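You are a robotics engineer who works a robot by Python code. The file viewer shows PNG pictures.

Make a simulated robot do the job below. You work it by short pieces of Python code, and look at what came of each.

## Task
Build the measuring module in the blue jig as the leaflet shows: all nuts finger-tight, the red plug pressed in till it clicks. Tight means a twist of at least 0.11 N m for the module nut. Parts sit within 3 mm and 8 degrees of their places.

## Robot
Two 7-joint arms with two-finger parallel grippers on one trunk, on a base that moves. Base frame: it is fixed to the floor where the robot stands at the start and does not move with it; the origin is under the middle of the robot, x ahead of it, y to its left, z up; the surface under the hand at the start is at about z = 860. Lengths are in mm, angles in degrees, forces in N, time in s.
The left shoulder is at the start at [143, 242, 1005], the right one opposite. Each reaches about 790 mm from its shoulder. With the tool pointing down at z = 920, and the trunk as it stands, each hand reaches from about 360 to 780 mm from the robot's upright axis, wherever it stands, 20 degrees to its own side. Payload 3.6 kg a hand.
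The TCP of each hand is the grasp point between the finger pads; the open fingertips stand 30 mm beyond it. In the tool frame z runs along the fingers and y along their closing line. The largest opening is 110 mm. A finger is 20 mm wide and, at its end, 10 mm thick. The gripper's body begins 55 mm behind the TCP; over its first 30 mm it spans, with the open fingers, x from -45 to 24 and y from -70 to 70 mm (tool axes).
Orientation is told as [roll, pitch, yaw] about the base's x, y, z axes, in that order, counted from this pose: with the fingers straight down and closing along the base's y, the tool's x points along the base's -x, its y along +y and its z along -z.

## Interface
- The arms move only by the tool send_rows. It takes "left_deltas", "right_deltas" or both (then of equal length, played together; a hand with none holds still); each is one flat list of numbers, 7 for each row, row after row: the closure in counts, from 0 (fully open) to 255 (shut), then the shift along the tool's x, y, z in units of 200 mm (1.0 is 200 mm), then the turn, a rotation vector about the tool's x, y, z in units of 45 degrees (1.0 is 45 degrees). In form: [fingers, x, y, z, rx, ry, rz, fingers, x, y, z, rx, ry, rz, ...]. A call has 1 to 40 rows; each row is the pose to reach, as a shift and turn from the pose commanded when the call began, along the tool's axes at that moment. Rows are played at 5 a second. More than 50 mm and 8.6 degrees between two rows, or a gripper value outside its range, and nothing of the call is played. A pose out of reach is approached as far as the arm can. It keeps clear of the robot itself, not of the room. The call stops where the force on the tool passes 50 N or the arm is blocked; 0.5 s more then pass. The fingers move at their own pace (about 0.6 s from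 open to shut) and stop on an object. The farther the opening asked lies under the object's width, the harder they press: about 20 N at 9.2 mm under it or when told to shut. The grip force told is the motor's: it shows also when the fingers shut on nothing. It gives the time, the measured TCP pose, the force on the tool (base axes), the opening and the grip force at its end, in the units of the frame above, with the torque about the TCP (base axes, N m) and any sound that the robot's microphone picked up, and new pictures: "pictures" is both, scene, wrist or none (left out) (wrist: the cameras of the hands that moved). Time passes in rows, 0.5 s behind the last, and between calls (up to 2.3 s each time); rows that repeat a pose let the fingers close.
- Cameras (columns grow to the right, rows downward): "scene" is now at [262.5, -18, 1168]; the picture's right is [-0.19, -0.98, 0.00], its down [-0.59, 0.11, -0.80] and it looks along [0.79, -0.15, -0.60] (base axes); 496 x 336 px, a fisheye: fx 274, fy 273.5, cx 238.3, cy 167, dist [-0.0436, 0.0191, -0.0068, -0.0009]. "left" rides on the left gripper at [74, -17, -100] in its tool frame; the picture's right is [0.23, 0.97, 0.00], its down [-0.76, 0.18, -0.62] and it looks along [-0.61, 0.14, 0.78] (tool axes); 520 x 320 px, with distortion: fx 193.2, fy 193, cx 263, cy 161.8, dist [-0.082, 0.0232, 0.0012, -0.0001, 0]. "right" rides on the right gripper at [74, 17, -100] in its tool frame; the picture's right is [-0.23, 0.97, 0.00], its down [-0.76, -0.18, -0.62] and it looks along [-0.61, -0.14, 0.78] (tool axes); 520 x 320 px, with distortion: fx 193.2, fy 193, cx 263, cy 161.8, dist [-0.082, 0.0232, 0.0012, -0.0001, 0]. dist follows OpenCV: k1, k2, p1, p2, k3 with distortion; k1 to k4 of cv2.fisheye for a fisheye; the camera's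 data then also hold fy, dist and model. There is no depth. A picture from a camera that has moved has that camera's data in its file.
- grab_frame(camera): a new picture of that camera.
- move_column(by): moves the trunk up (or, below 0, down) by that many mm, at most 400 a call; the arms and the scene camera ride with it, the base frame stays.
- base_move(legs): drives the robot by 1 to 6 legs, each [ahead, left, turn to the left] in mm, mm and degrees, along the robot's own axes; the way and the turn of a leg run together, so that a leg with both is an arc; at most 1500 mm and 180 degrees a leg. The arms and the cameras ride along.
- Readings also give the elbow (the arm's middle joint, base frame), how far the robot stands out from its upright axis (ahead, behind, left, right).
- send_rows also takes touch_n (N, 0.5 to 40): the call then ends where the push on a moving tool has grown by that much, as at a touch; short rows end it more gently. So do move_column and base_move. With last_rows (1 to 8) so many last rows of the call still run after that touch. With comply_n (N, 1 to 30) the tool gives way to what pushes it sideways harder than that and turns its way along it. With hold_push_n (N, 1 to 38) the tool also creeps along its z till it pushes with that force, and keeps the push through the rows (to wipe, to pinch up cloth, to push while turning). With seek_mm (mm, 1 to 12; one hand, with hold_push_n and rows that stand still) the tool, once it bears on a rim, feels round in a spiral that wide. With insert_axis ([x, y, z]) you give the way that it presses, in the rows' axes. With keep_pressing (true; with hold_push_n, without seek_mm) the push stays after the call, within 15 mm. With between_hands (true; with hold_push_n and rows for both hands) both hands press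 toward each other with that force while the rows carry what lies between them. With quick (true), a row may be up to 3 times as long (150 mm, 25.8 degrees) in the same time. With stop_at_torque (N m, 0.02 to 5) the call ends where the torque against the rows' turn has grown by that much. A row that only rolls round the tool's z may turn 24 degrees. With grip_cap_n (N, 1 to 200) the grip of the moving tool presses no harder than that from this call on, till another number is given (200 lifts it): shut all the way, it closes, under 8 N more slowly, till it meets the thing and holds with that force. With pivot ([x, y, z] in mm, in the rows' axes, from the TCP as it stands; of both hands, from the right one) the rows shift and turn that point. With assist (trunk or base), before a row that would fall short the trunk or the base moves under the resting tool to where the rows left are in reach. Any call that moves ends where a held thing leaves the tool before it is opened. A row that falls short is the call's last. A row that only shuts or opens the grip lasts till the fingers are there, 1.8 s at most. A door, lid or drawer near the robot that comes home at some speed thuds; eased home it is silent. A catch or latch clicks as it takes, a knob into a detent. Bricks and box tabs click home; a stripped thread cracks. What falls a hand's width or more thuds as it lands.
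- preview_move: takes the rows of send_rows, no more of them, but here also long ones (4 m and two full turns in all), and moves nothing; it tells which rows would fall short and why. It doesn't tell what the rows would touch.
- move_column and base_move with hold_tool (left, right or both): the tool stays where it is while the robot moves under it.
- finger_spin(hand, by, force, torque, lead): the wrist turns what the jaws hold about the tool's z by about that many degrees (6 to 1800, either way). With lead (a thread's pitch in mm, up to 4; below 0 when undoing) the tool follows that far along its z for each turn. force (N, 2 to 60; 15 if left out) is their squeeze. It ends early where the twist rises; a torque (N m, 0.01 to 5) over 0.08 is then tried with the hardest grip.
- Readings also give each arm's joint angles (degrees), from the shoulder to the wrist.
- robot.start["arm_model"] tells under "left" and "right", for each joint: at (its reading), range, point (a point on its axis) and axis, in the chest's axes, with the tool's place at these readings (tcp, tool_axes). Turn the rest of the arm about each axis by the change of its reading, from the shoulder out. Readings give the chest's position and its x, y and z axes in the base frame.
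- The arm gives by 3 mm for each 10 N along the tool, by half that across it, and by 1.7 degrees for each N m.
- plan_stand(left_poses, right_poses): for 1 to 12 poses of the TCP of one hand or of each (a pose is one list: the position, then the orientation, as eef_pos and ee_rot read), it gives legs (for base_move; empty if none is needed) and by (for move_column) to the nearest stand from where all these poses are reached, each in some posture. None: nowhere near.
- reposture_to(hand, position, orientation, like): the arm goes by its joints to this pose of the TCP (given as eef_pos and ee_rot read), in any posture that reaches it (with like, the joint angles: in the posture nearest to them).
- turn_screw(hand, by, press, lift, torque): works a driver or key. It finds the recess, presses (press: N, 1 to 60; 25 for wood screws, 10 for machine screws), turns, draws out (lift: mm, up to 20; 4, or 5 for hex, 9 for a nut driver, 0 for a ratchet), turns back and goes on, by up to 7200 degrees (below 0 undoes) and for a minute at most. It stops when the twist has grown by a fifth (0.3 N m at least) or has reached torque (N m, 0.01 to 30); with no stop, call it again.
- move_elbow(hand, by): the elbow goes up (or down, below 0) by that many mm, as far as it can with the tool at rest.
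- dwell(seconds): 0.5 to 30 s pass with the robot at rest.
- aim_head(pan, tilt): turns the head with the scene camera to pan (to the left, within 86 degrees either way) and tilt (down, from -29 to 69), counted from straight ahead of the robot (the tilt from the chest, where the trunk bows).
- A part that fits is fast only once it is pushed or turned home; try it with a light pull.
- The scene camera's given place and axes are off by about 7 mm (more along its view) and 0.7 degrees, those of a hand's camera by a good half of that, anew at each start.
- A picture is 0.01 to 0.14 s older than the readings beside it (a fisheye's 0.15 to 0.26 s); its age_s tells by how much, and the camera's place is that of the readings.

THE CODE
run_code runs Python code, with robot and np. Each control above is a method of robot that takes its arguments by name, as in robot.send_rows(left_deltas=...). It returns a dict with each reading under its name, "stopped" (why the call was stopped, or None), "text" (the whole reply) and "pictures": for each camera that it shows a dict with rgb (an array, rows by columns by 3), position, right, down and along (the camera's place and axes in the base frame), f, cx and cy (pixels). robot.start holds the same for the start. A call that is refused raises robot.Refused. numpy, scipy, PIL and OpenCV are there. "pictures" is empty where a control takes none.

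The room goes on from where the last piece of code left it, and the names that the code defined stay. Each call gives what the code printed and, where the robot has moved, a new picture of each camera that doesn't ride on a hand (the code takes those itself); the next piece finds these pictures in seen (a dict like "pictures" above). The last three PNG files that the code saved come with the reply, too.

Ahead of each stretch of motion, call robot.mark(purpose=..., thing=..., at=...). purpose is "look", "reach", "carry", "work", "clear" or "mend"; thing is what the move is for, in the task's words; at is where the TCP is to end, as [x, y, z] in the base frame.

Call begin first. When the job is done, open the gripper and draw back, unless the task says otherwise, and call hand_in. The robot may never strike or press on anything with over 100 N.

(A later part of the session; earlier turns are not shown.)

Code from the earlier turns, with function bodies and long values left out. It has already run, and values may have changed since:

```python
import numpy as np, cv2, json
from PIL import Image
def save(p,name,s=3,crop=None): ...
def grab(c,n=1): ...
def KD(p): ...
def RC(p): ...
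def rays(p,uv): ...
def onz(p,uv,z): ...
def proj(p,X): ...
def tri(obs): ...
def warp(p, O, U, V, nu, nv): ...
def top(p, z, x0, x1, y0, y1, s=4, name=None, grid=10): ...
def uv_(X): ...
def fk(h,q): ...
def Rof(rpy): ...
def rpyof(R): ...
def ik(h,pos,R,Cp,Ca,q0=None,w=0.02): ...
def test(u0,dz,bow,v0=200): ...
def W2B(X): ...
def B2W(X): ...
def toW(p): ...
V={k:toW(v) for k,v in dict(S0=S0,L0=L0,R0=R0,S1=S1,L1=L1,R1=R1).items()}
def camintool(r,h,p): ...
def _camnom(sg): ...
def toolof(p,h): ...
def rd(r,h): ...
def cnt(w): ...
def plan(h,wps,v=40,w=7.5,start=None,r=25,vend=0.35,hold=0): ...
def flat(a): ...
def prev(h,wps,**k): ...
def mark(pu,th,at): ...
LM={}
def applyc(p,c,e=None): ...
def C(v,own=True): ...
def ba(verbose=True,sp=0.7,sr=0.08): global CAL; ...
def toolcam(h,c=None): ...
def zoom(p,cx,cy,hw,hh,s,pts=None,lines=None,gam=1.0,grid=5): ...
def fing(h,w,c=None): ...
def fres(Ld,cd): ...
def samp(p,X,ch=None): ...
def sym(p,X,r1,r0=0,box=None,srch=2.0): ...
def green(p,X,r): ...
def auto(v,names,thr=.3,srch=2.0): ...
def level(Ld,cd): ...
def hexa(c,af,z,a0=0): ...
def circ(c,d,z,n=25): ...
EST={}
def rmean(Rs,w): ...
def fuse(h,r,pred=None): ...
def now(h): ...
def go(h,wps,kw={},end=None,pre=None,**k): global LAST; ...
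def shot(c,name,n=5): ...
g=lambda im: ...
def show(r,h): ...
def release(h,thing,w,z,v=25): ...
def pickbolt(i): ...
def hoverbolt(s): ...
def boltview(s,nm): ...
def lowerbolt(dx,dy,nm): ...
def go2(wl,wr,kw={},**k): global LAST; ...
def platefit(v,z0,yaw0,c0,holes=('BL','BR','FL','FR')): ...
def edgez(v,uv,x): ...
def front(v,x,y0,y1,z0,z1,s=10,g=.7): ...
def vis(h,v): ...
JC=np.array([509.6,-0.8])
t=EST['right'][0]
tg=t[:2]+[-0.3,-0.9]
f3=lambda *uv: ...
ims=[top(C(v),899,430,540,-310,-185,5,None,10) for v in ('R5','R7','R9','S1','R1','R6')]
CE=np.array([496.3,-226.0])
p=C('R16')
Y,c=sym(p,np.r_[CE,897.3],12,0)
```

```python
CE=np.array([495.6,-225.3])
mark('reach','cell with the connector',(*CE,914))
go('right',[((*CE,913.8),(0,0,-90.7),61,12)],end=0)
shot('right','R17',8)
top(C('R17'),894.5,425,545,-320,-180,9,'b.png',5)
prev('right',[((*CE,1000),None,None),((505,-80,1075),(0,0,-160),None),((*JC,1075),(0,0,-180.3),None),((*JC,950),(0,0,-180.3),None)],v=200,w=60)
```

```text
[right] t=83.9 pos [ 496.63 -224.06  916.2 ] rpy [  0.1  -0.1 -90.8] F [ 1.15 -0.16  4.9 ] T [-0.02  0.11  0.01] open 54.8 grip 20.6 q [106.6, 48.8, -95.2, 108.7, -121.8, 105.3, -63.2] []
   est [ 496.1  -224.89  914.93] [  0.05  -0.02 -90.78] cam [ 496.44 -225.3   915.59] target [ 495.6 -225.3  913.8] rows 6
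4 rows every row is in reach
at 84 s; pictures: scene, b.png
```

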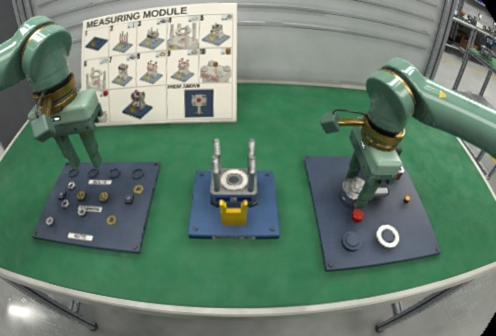

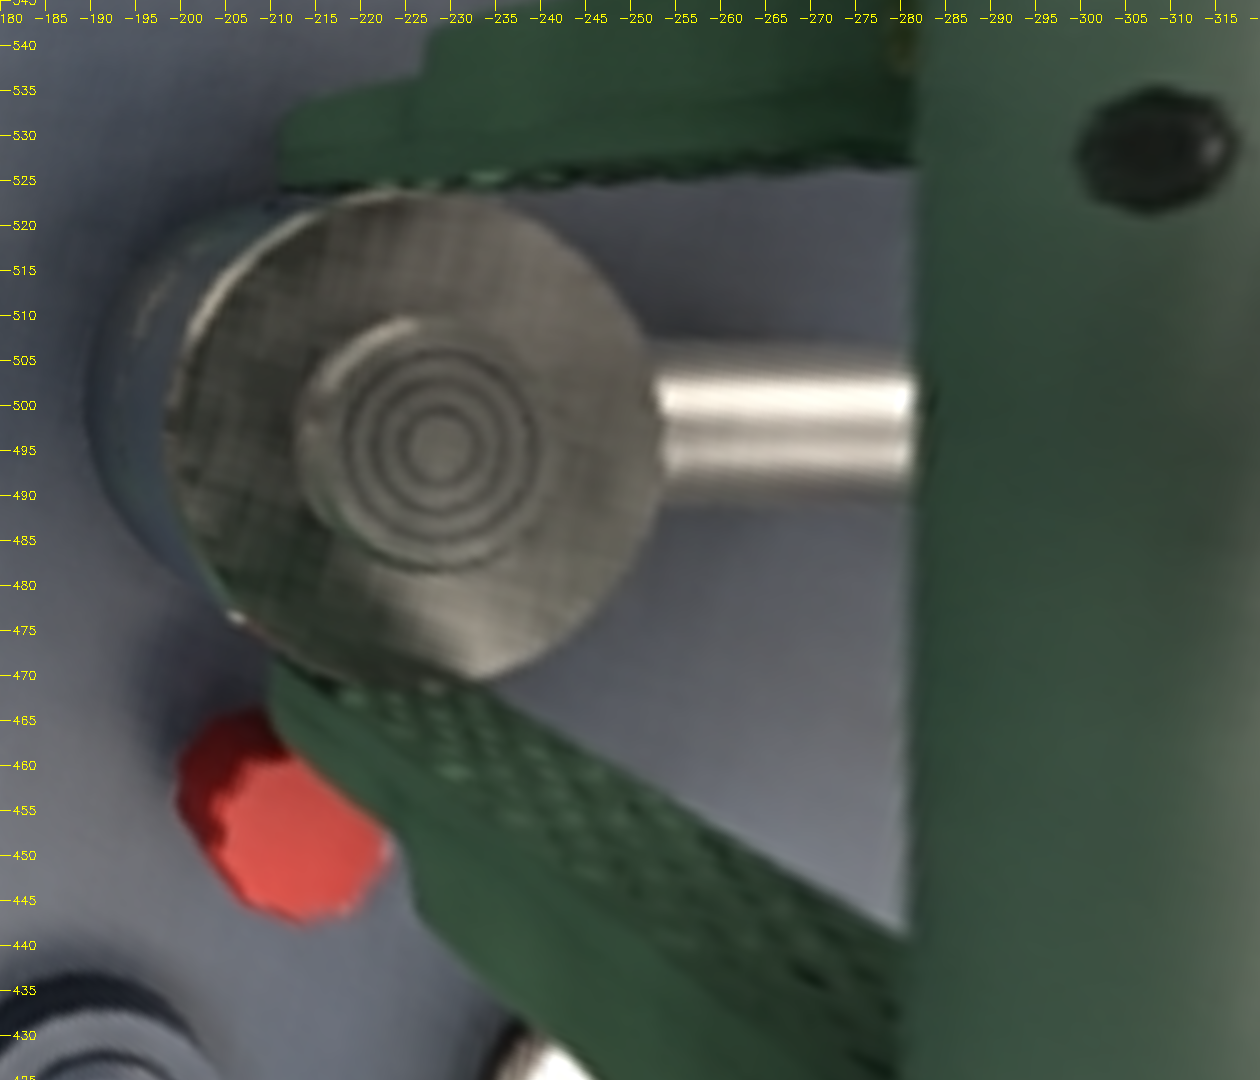

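```python
t=EST['right'][0];tg=JC+[1.2,0.3]
mark('carry','cell with the connector',(*tg,955))
go('right',[((t[0],t[1],935),None,None,14),((t[0],t[1]+12,1000),(0,0,-112),None,30),((506,-90,1050),(0,0,-160),None,30),((*tg,1050),(0,0,-180.3),None,25),((*tg,1035),(0,0,-180.3),None,10)],r=18)
shot('right','R18',8);shot('scene','S12',8)
save(V['R18'],'a.png',3)
t=EST['right'][0];p=C('R18')
a=top(p,t[2]-20.4,455,555,-50,50,8,None,5);b=top(p,902,455,555,-50,50,8,None,5)
Image.fromarray(np.hstack([a,b])).save('b.png')
Image.fromarray(zoom(V['S12'],235,160,45,60,10,gam=.8)).save('c.png')
```

```text
[right] t=87.7 pos [ 510.89    0.57 1034.4 ] rpy [  0.    0.2 179.8] F [ 0.97  0.52 -5.2 ] T [ 0.02 -0.02  0.03] open 54.8 grip 19.9 q [110.5, 8.9, -79.8, 82.2, -129.6, 128.0, 28.6] []
   est [ 510.76   -0.06 1034.58] [ -0.     0.12 179.73] cam [ 510.45   -0.05 1033.85] target [ 510.8   -0.5 1035. ] rows 17
at 88 s; pictures: scene, a.png, b.png, c.png
```

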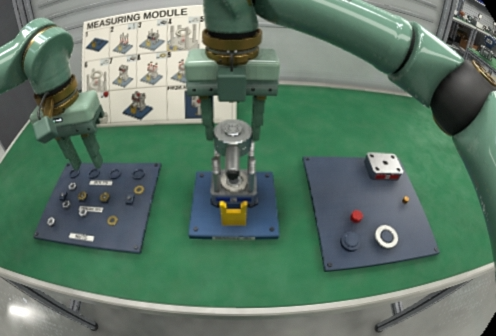

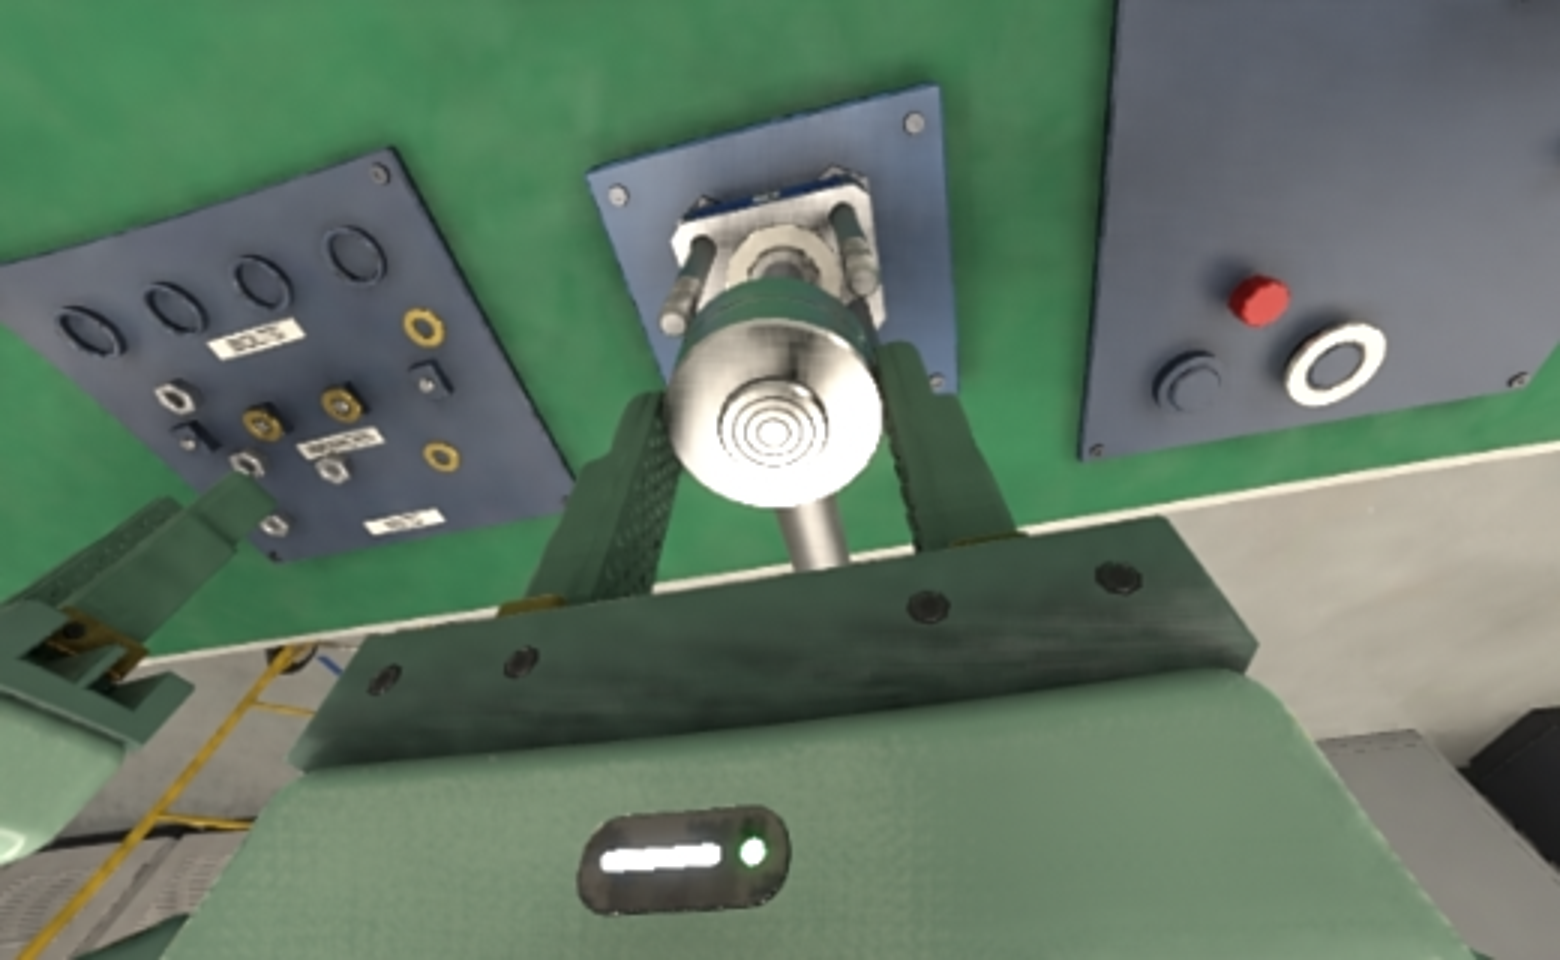

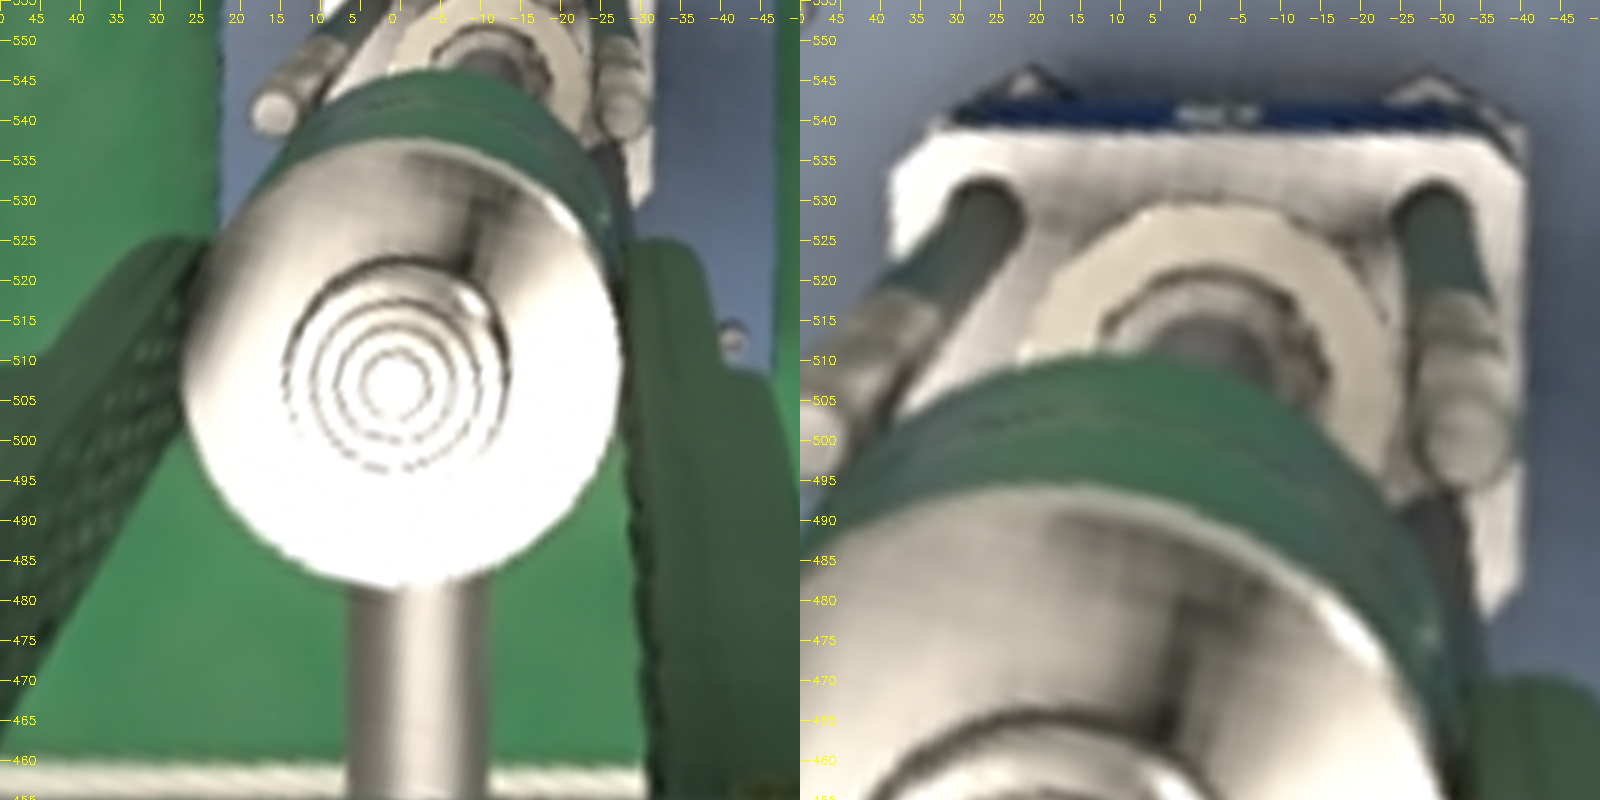

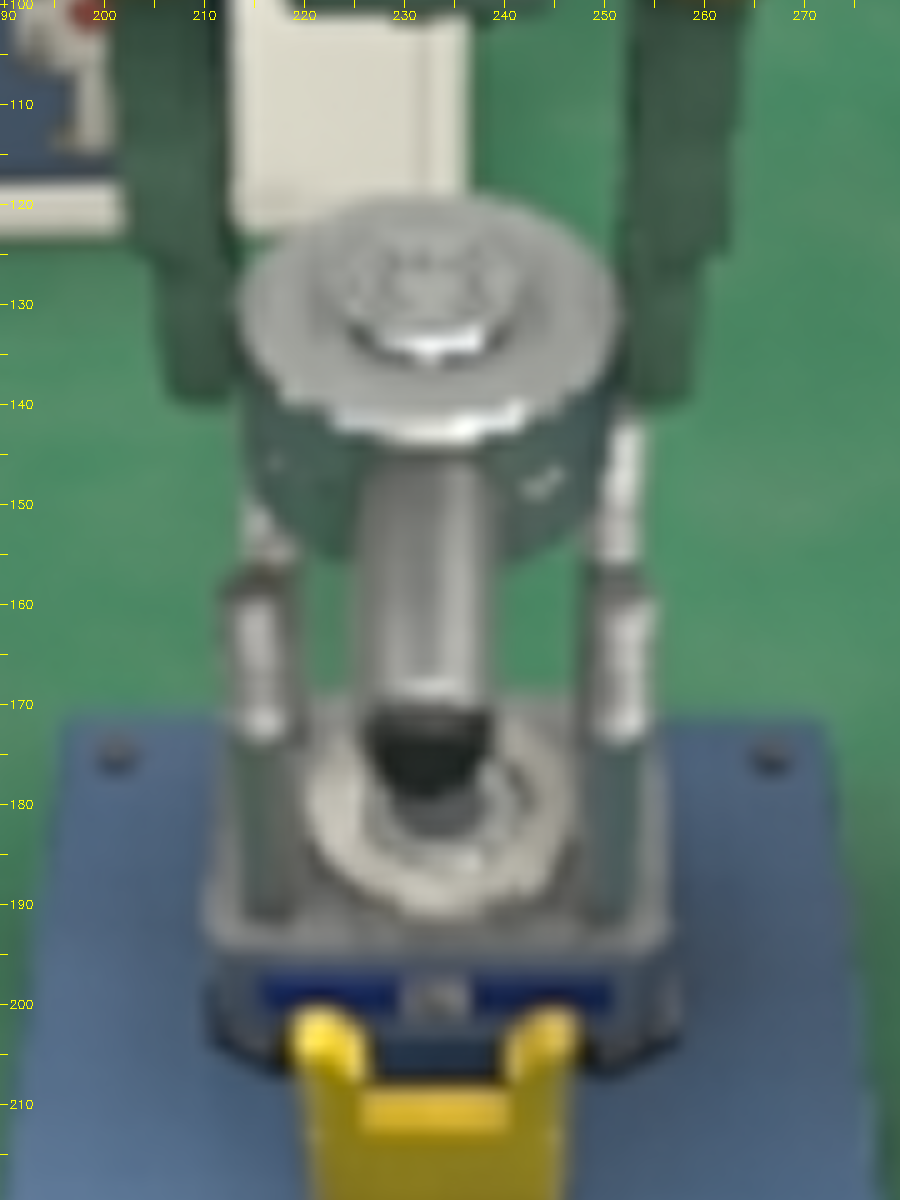

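```python
t=EST['right'][0];tg=t[:2]+[-1.2,-0.6]
mark('carry','cell with the connector',(*tg,955))
go('right',[((*tg,1031),None,None,2.5),((*tg,1020),None,None,4),((*tg,968),None,None,5),((*tg,951),None,None,3.5)],kw=dict(touch_n=4),r=1)
shot('right','R19',6);shot('scene','S13',6)
save(V['R19'],'a.png',3)
Image.fromarray(zoom(V['S13'],235,170,45,60,10,gam=.8)).save('c.png')
```

```text
[right] t=92.4 pos [507.77  -1.3  956.6 ] rpy [  0.    0.2 179.9] F [ 0.16  0.39 -3.7 ] T [ 0.01 -0.02 -0.04] open 54.8 grip 19.7 q [101.0, 10.3, -80.9, 86.8, -134.6, 122.2, 33.6] ["stopped in row 21 (right hand): the force on the tool changed by as much as was asked; the commanded pose now lies on the row's line, as far along as the tool got"]
   est [507.96  -1.5  956.36] [  0.01   0.2  179.86] cam [508.28  -1.85 955.92] target [509.56  -0.66 951.  ] rows 21
at 92 s; pictures: scene, a.png, c.png
```

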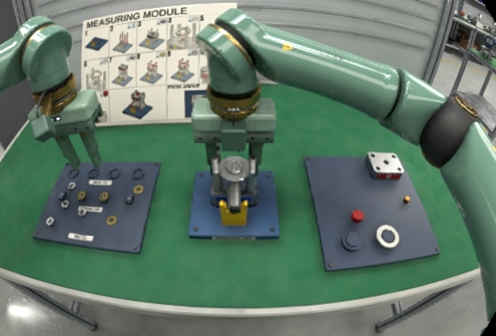

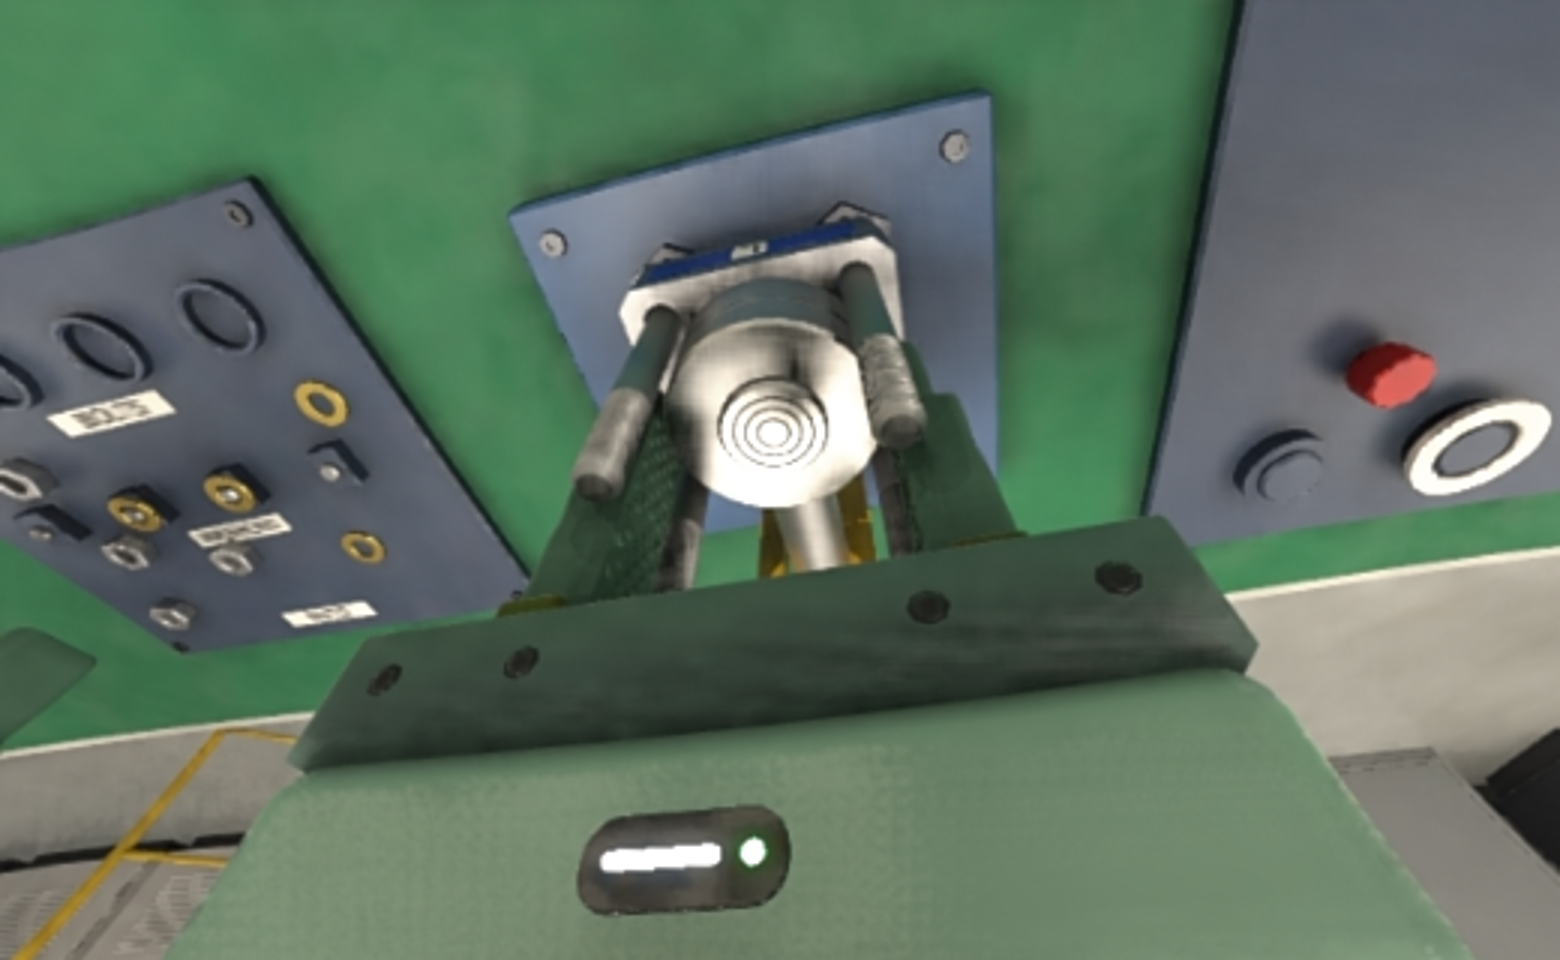

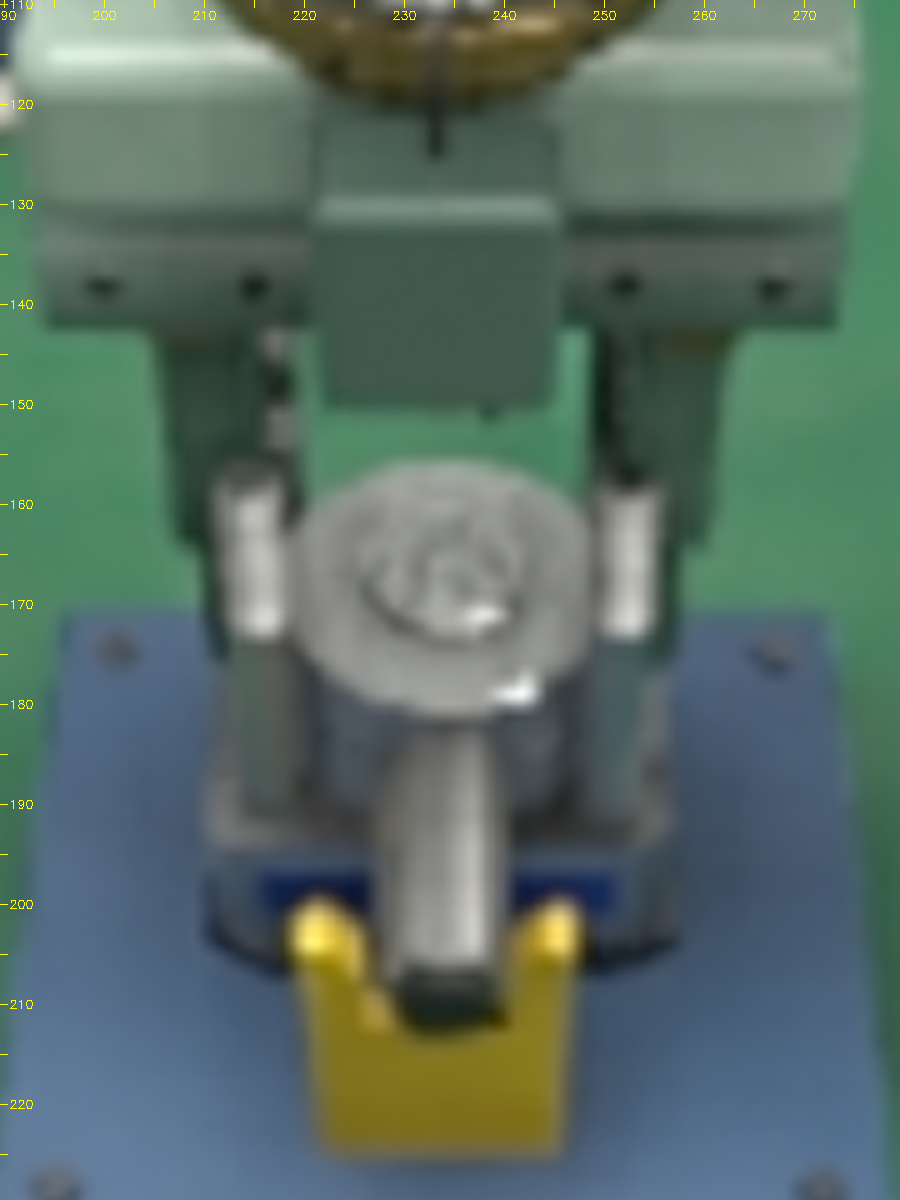

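```python
release('right','cell with the connector',63,1022,v=30)
shot('right','R20',8);shot('scene','S14',6)
p=C('R20');a=top(p,935.5,455,555,-50,50,8,None,5);b=top(p,902,455,555,-50,50,8,None,5)
Image.fromarray(np.hstack([a,b])).save('b.png')
RG2=LM['ring2'][:2]
mark('reach','white ring',(*RG2,902))
go('right',[((480,-110,1020),(0,0,-150),62),((*RG2,968),(0,0,-90),60),((*RG2,930),(0,0,-90),60,20)],r=40)
shot('right','R21',8)
save(V['R21'],'a.png',3)
auto('R21',['ring2'],srch=3)
top(C('R21'),876,350,470,-320,-180,7,'c.png',5)
```

```text
[right] t=93.8 pos [ 506.95   -2.95 1023.3 ] rpy [  0.    0.1 179.9] F [0.24 0.21 0.8 ] T [-0.01  0.01 -0.03] open 62.6 grip 0.1 q [109.4, 9.7, -79.8, 84.1, -130.0, 127.4, 29.8] []
   est [ 507.53   -2.12 1022.45] [ -0.01   0.16 179.86] cam [ 507.47   -2.23 1022.09] target [ 507.96   -1.5  1022.  ] rows 5
[right] t=97.4 pos [ 398.69 -269.22  928.  ] rpy [ -0.1   0.3 -90.2] F [-0.56  0.3   0.2 ] T [ 0.01 -0.03  0.02] open 59.7 grip 0.2 q [106.4, 66.5, -92.5, 130.7, -123.1, 108.8, -61.0] []
   est [ 398.79 -269.13  927.93] [ -0.07   0.3  -90.25] cam [ 398.97 -268.95  927.81] target [ 400.15 -270.97  930.  ] rows 16
R21 ring2[-1.4 -0.2]
at 97 s; pictures: scene, b.png, a.png, c.png
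```

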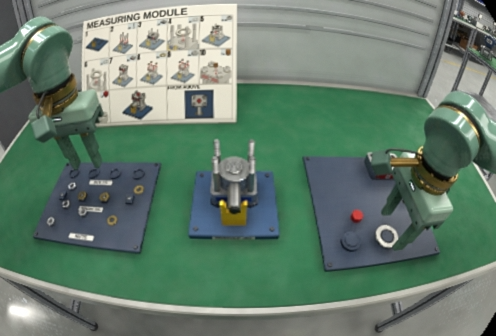

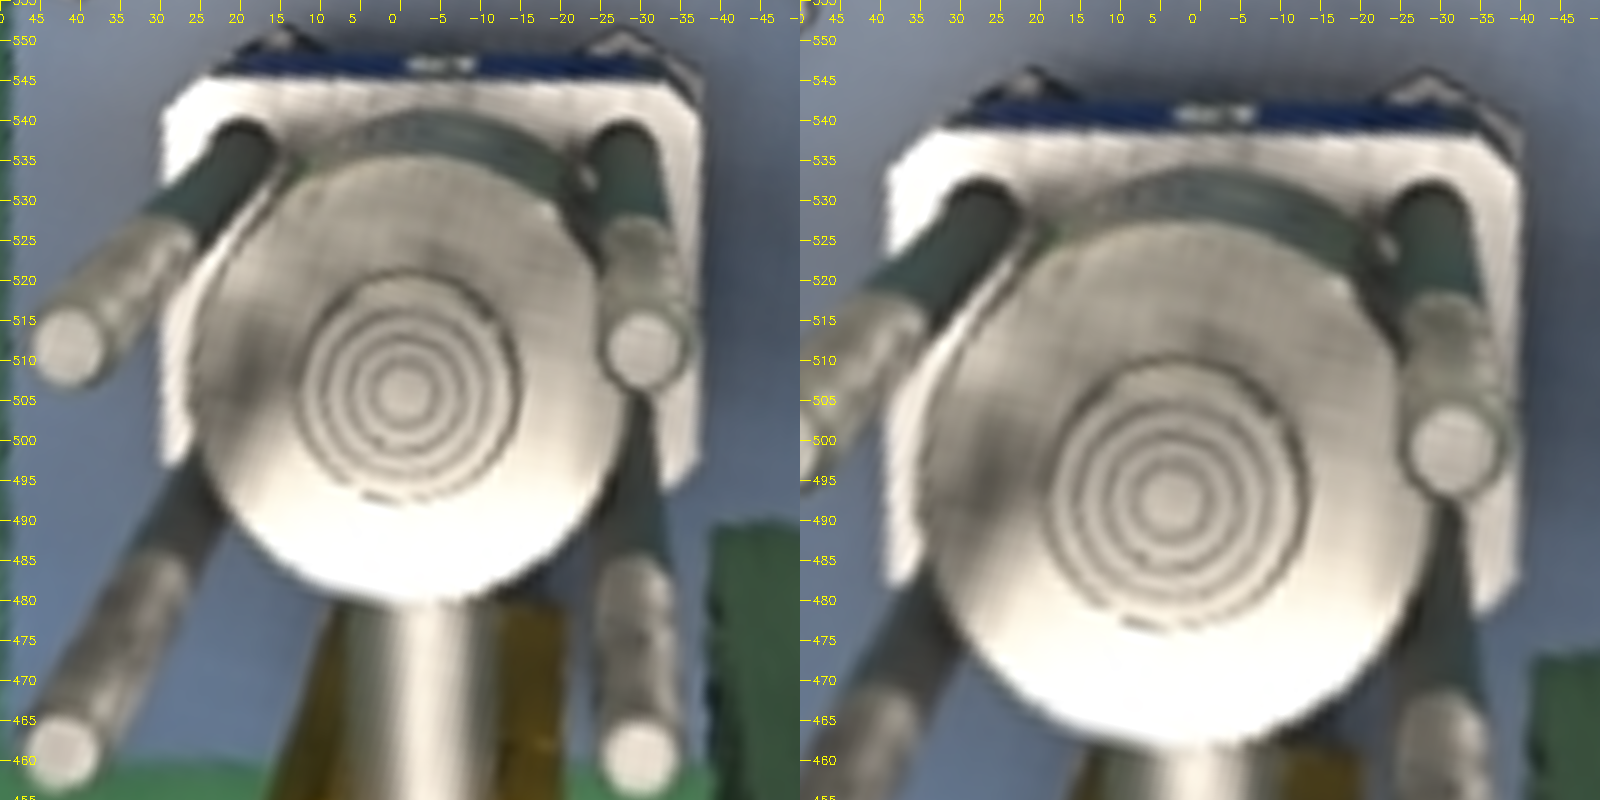

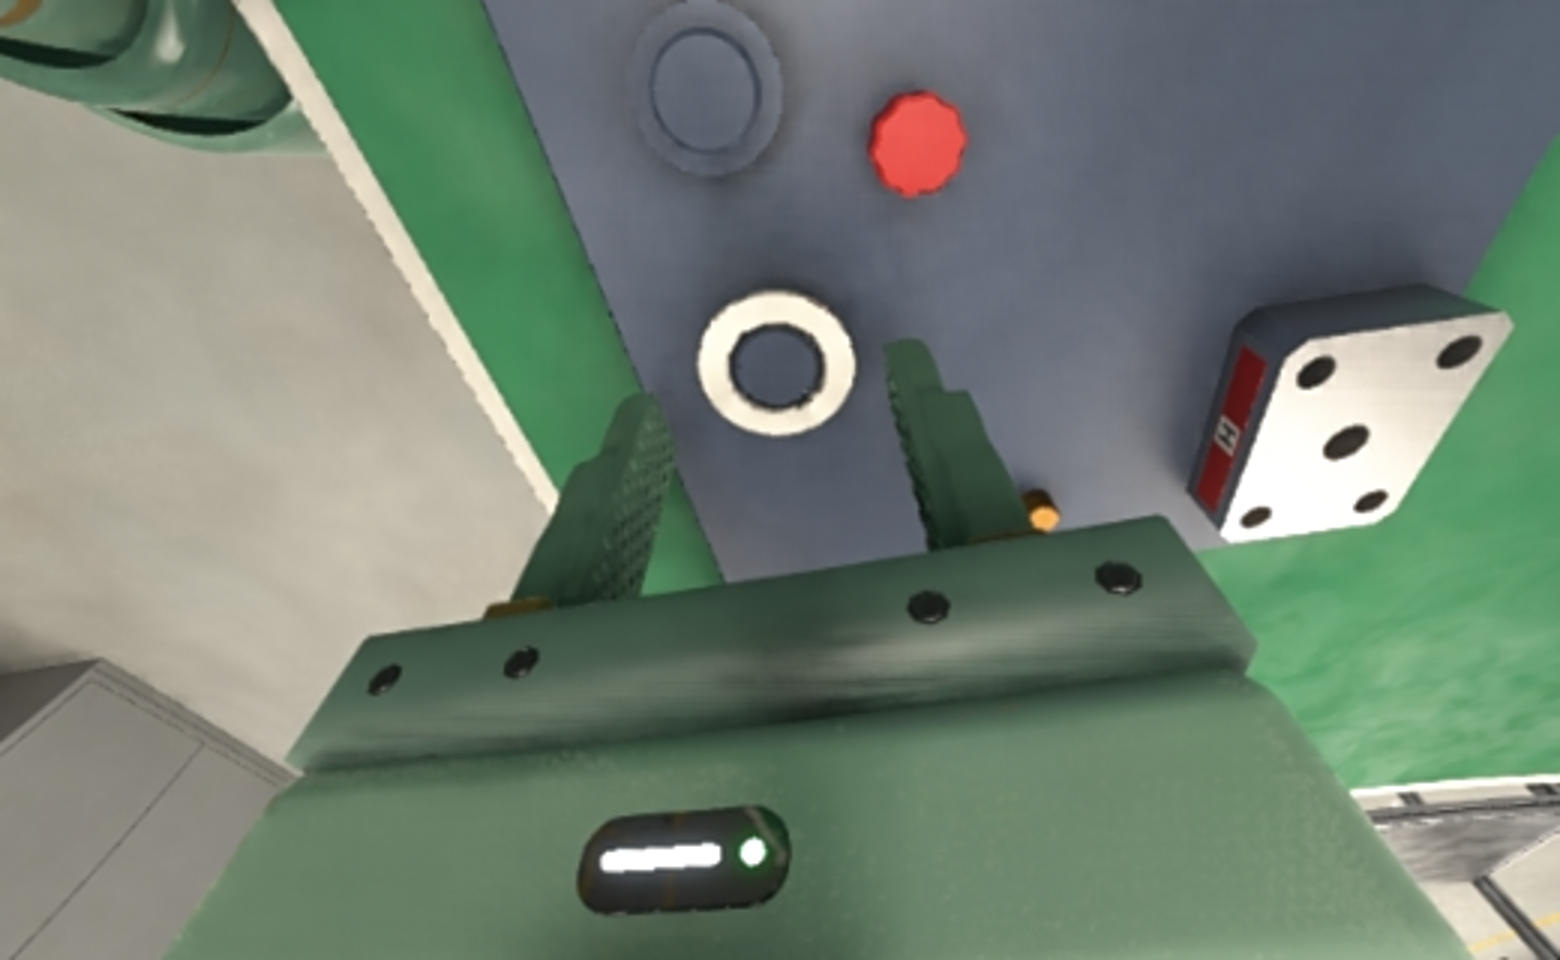

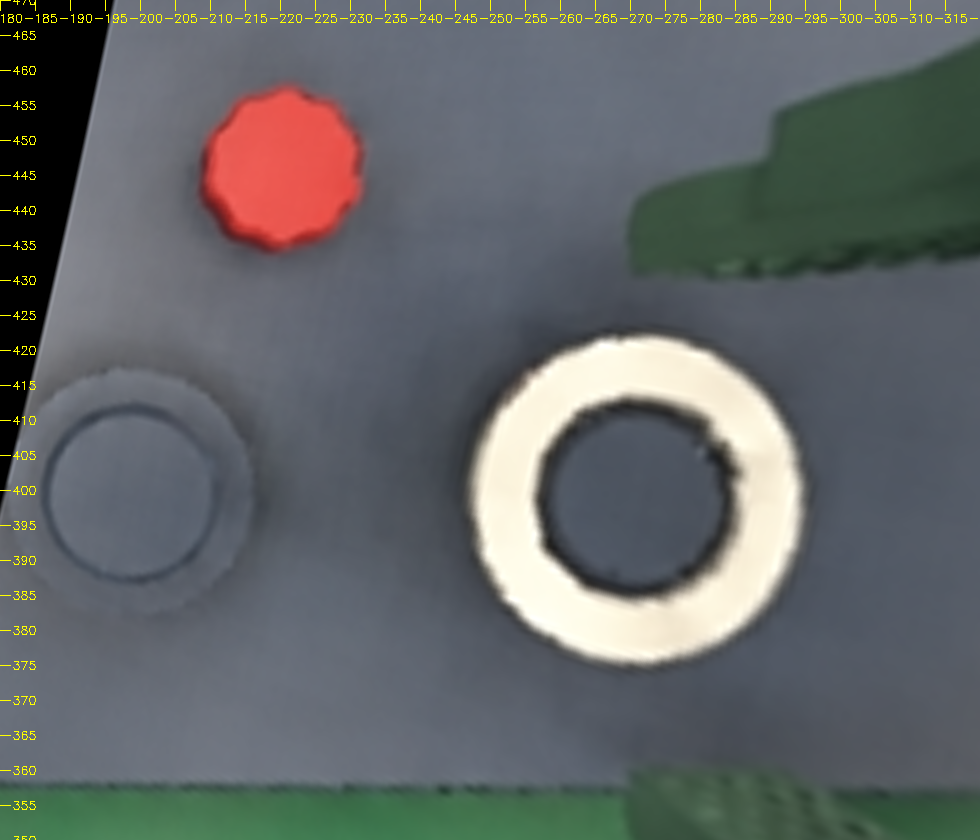

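```python
RG2=np.array([398.8,-271.1])
mark('reach','white ring',(*RG2,902))
r=go('right',[((*RG2,902.4),(0,0,-90),58,12)],end=0)
shot('right','R22',8)
t=EST['right'][0];p=C('R22');Y,c=sym(p,np.r_[RG2,t[2]-26.3],19,8);print(Y,c,Y-t)
Image.fromarray(zoom(p,257,135,75,50,10,lines=[proj(p,circ(Y,47,Y[2])),proj(p,circ(Y,29,Y[2]))],gam=.8)).save('a.png')
```

```text
[right] t=99.5 pos [ 399.29 -272.44  902.3 ] rpy [ -0.2  -0.2 -89.8] F [-1.38  0.18  0.3 ] T [0.04 0.02 0.04] open 44.8 grip 20.2 q [103.0, 66.3, -94.1, 130.3, -125.8, 105.7, -60.1] []
   est [ 399.17 -271.6   902.41] [ -0.1   -0.11 -89.91] cam [ 399.89 -271.4   902.64] target [ 398.8 -271.1  902.4] rows 6
[ 399.38 -271.08  876.11] 0.05618082731962204 [  0.21   0.52 -26.3 ]
at 100 s; pictures: scene, a.png
```

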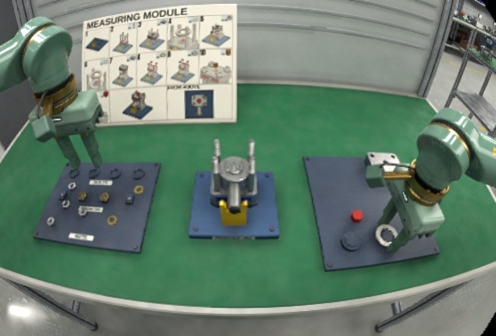

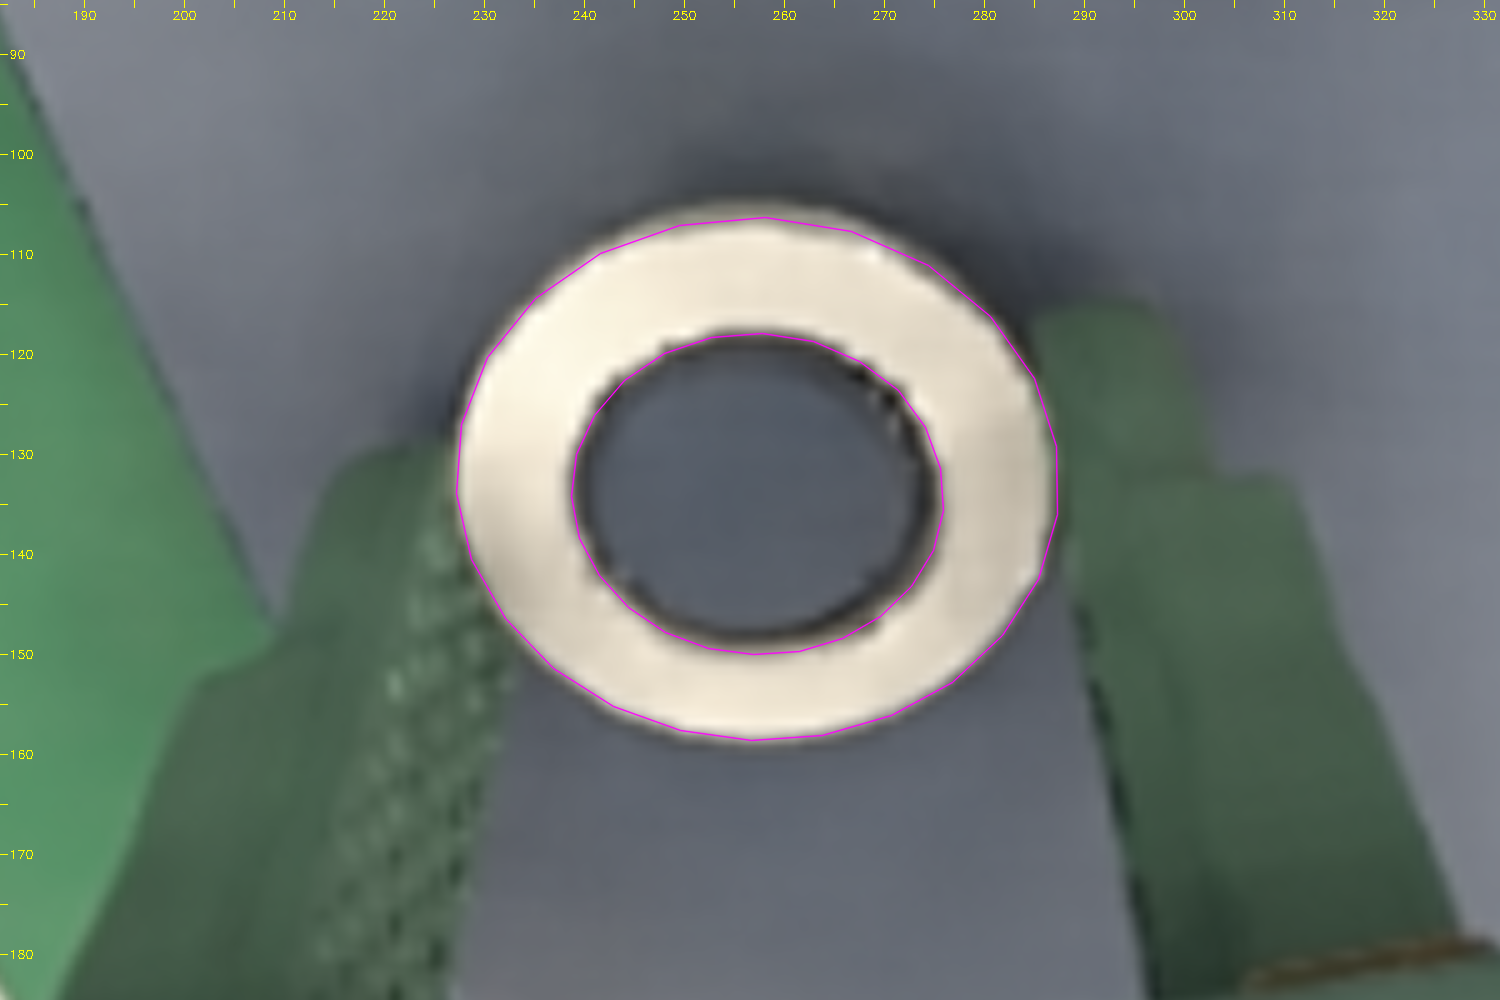

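```python
t=EST['right'][0];tg=np.array([508.8,-2.4])
mark('carry','white ring',(*tg,966))
go('right',[((t[0],t[1],925),None,None,15),((418,-235,975),None,None),((485,-70,1026),None,None),((*tg,1026),(0,0,-90),None,30),((*tg,978),(0,0,-90),None,20)],r=16)
shot('right','R23',8)
t=EST['right'][0];p=C('R23')
a=top(p,t[2]-26.3,470,550,-45,40,10,None,5);b=top(p,938.7,470,550,-45,40,10,None,5)
Image.fromarray(np.hstack([a,b])).save('b.png');print(p['position'])
```

```text
[right] t=102.7 pos [508.85  -4.1  980.6 ] rpy [ -0.1  -0.1 -89.9] F [-0.05 -0.13 -0.3 ] T [-0.01 -0.01  0.01] open 44.8 grip 20.2 q [110.7, 10.7, -89.7, 85.6, -119.4, 113.0, -52.7] []
   est [508.98  -3.15 979.07] [ -0.04  -0.04 -89.96] cam [509.66  -3.37 979.07] target [508.8  -2.4 978. ] rows 14
[ 530.61   72.45 1083.07]
at 103 s; pictures: scene, b.png
```

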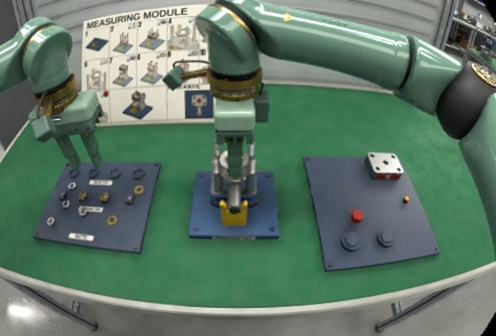

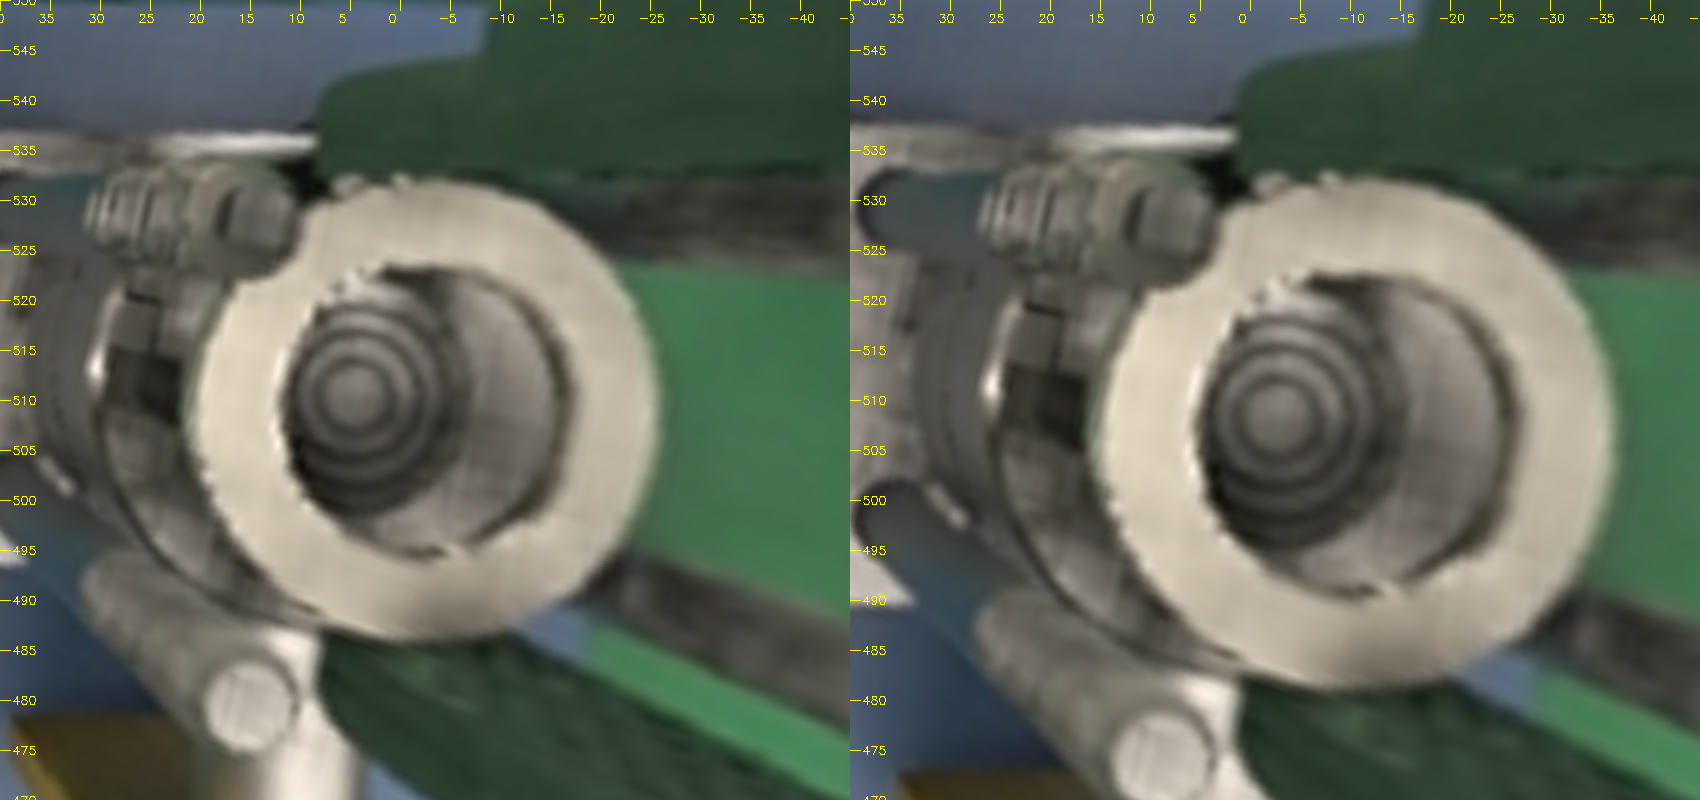

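```python
t=EST['right'][0];tg=t[:2]+[-0.9,-0.1]
mark('carry','white ring',(*tg,966))
go('right',[((*tg,975),None,None,3),((*tg,962),None,None,2.5)],kw=dict(touch_n=3),r=1)
shot('right','R24',6)
t=EST['right'][0];p=C('R24')
a=top(p,t[2]-26.3,470,550,-45,40,10,None,5);b=top(p,938.7,470,550,-45,40,10,None,5)
Image.fromarray(np.hstack([a,b])).save('b.png')
```

```text
[right] t=104.5 pos [508.92  -2.99 969.2 ] rpy [ -0.1  -0.1 -89.9] F [ 0.66  0.5  -0.4 ] T [-0.01 -0.02  0.  ] open 44.8 grip 19.9 q [109.5, 10.9, -90.1, 86.2, -119.9, 112.0, -51.8] ["stopped in row 6 (right hand): the force on the tool changed by as much as was asked; the commanded pose now lies on the row's line, as far along as the tool got"]
   est [508.68  -3.34 969.25] [ -0.08  -0.07 -89.92] cam [508.26  -3.98 969.33] target [508.08  -3.25 962.  ] rows 8
at 104 s; pictures: scene, b.png
```

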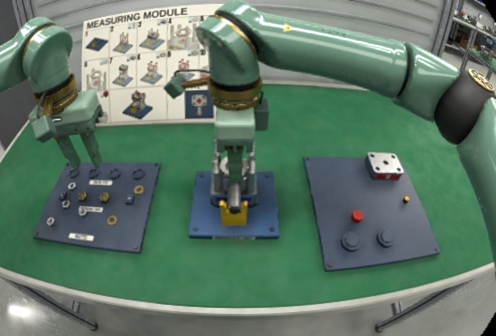

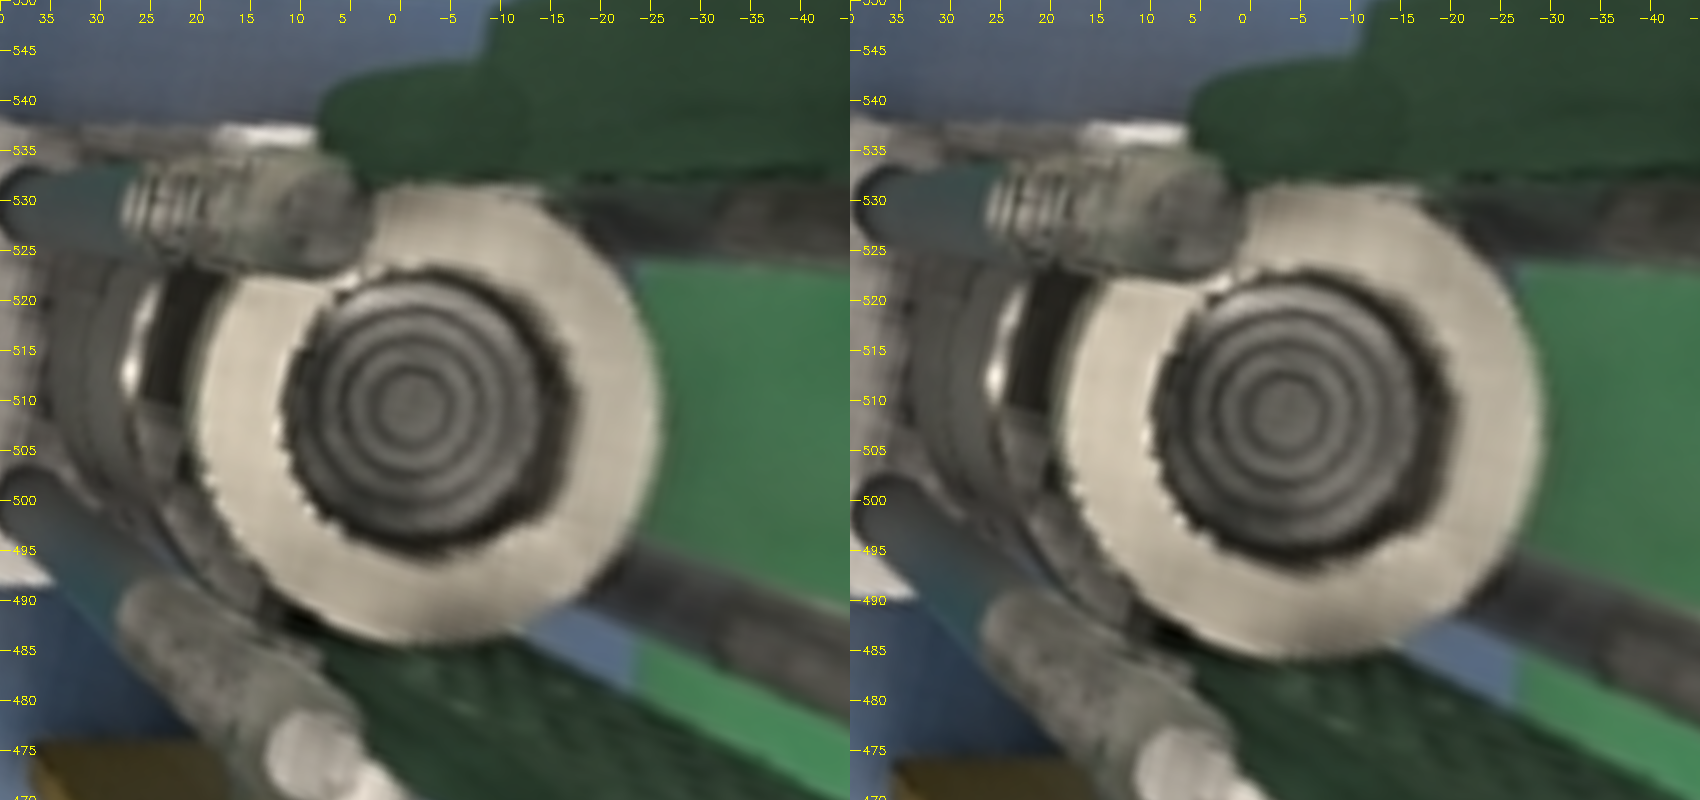

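```python
release('right','white ring',56,1022,v=30)
shot('right','R25',8)
p=C('R25');top(p,939,465,555,-45,45,9,'b.png',5)
PB=np.array([570.7,-326.8])
mark('reach','plate with the red label',(*PB,905))
go('right',[((530,-130,1020),(0,0,-91),70),((*PB,975),(0,0,-92.8),76),((*PB,940),(0,0,-92.8),76,20)],r=40)
shot('right','R26',8)
save(V['R26'],'a.png',3)
x=platefit('R26',889,-2.8,PB)
top(C('R26'),889,460,630,-390,-260,7,'c.png',10)
```

```text
[right] t=105.9 pos [ 508.42   -1.79 1021.8 ] rpy [ -0.2  -0.1 -89.8] F [-0.5 -0.1  0.7] T [-0.    0.01  0.02] open 55.8 grip 0.1 q [115.8, 10.1, -89.0, 83.5, -116.3, 116.4, -55.5] []
   est [ 508.6    -2.36 1021.97] [ -0.12  -0.05 -89.87] cam [ 508.69   -0.84 1022.2 ] target [ 508.68   -3.34 1022.  ] rows 4
[right] t=108.5 pos [ 568.7  -328.07  940.4 ] rpy [  0.3   0.  -92.7] F [0.66 0.5  0.1 ] T [ 0.01 -0.01  0.01] open 76.1 grip 0.1 q [111.2, 50.8, -99.1, 85.8, -118.3, 106.1, -86.8] []
   est [ 569.88 -327.72  940.24] [  0.19   0.03 -92.78] cam [ 569.88 -329.46  940.58] target [ 570.7 -326.8  940. ] rows 12
BL [ 591.13 -299.25  889.  ] 0.06; BR [ 588.49 -355.57  889.  ] 0.02; FL [ 552.08 -297.73  889.  ] 0.06; FR [ 549.29 -353.89  889.  ] 0.01; 
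plate [ 570.31 -326.44  889.29   -2.61] res 1.161485483723581
at 109 s; pictures: scene, b.png, a.png, c.png
```

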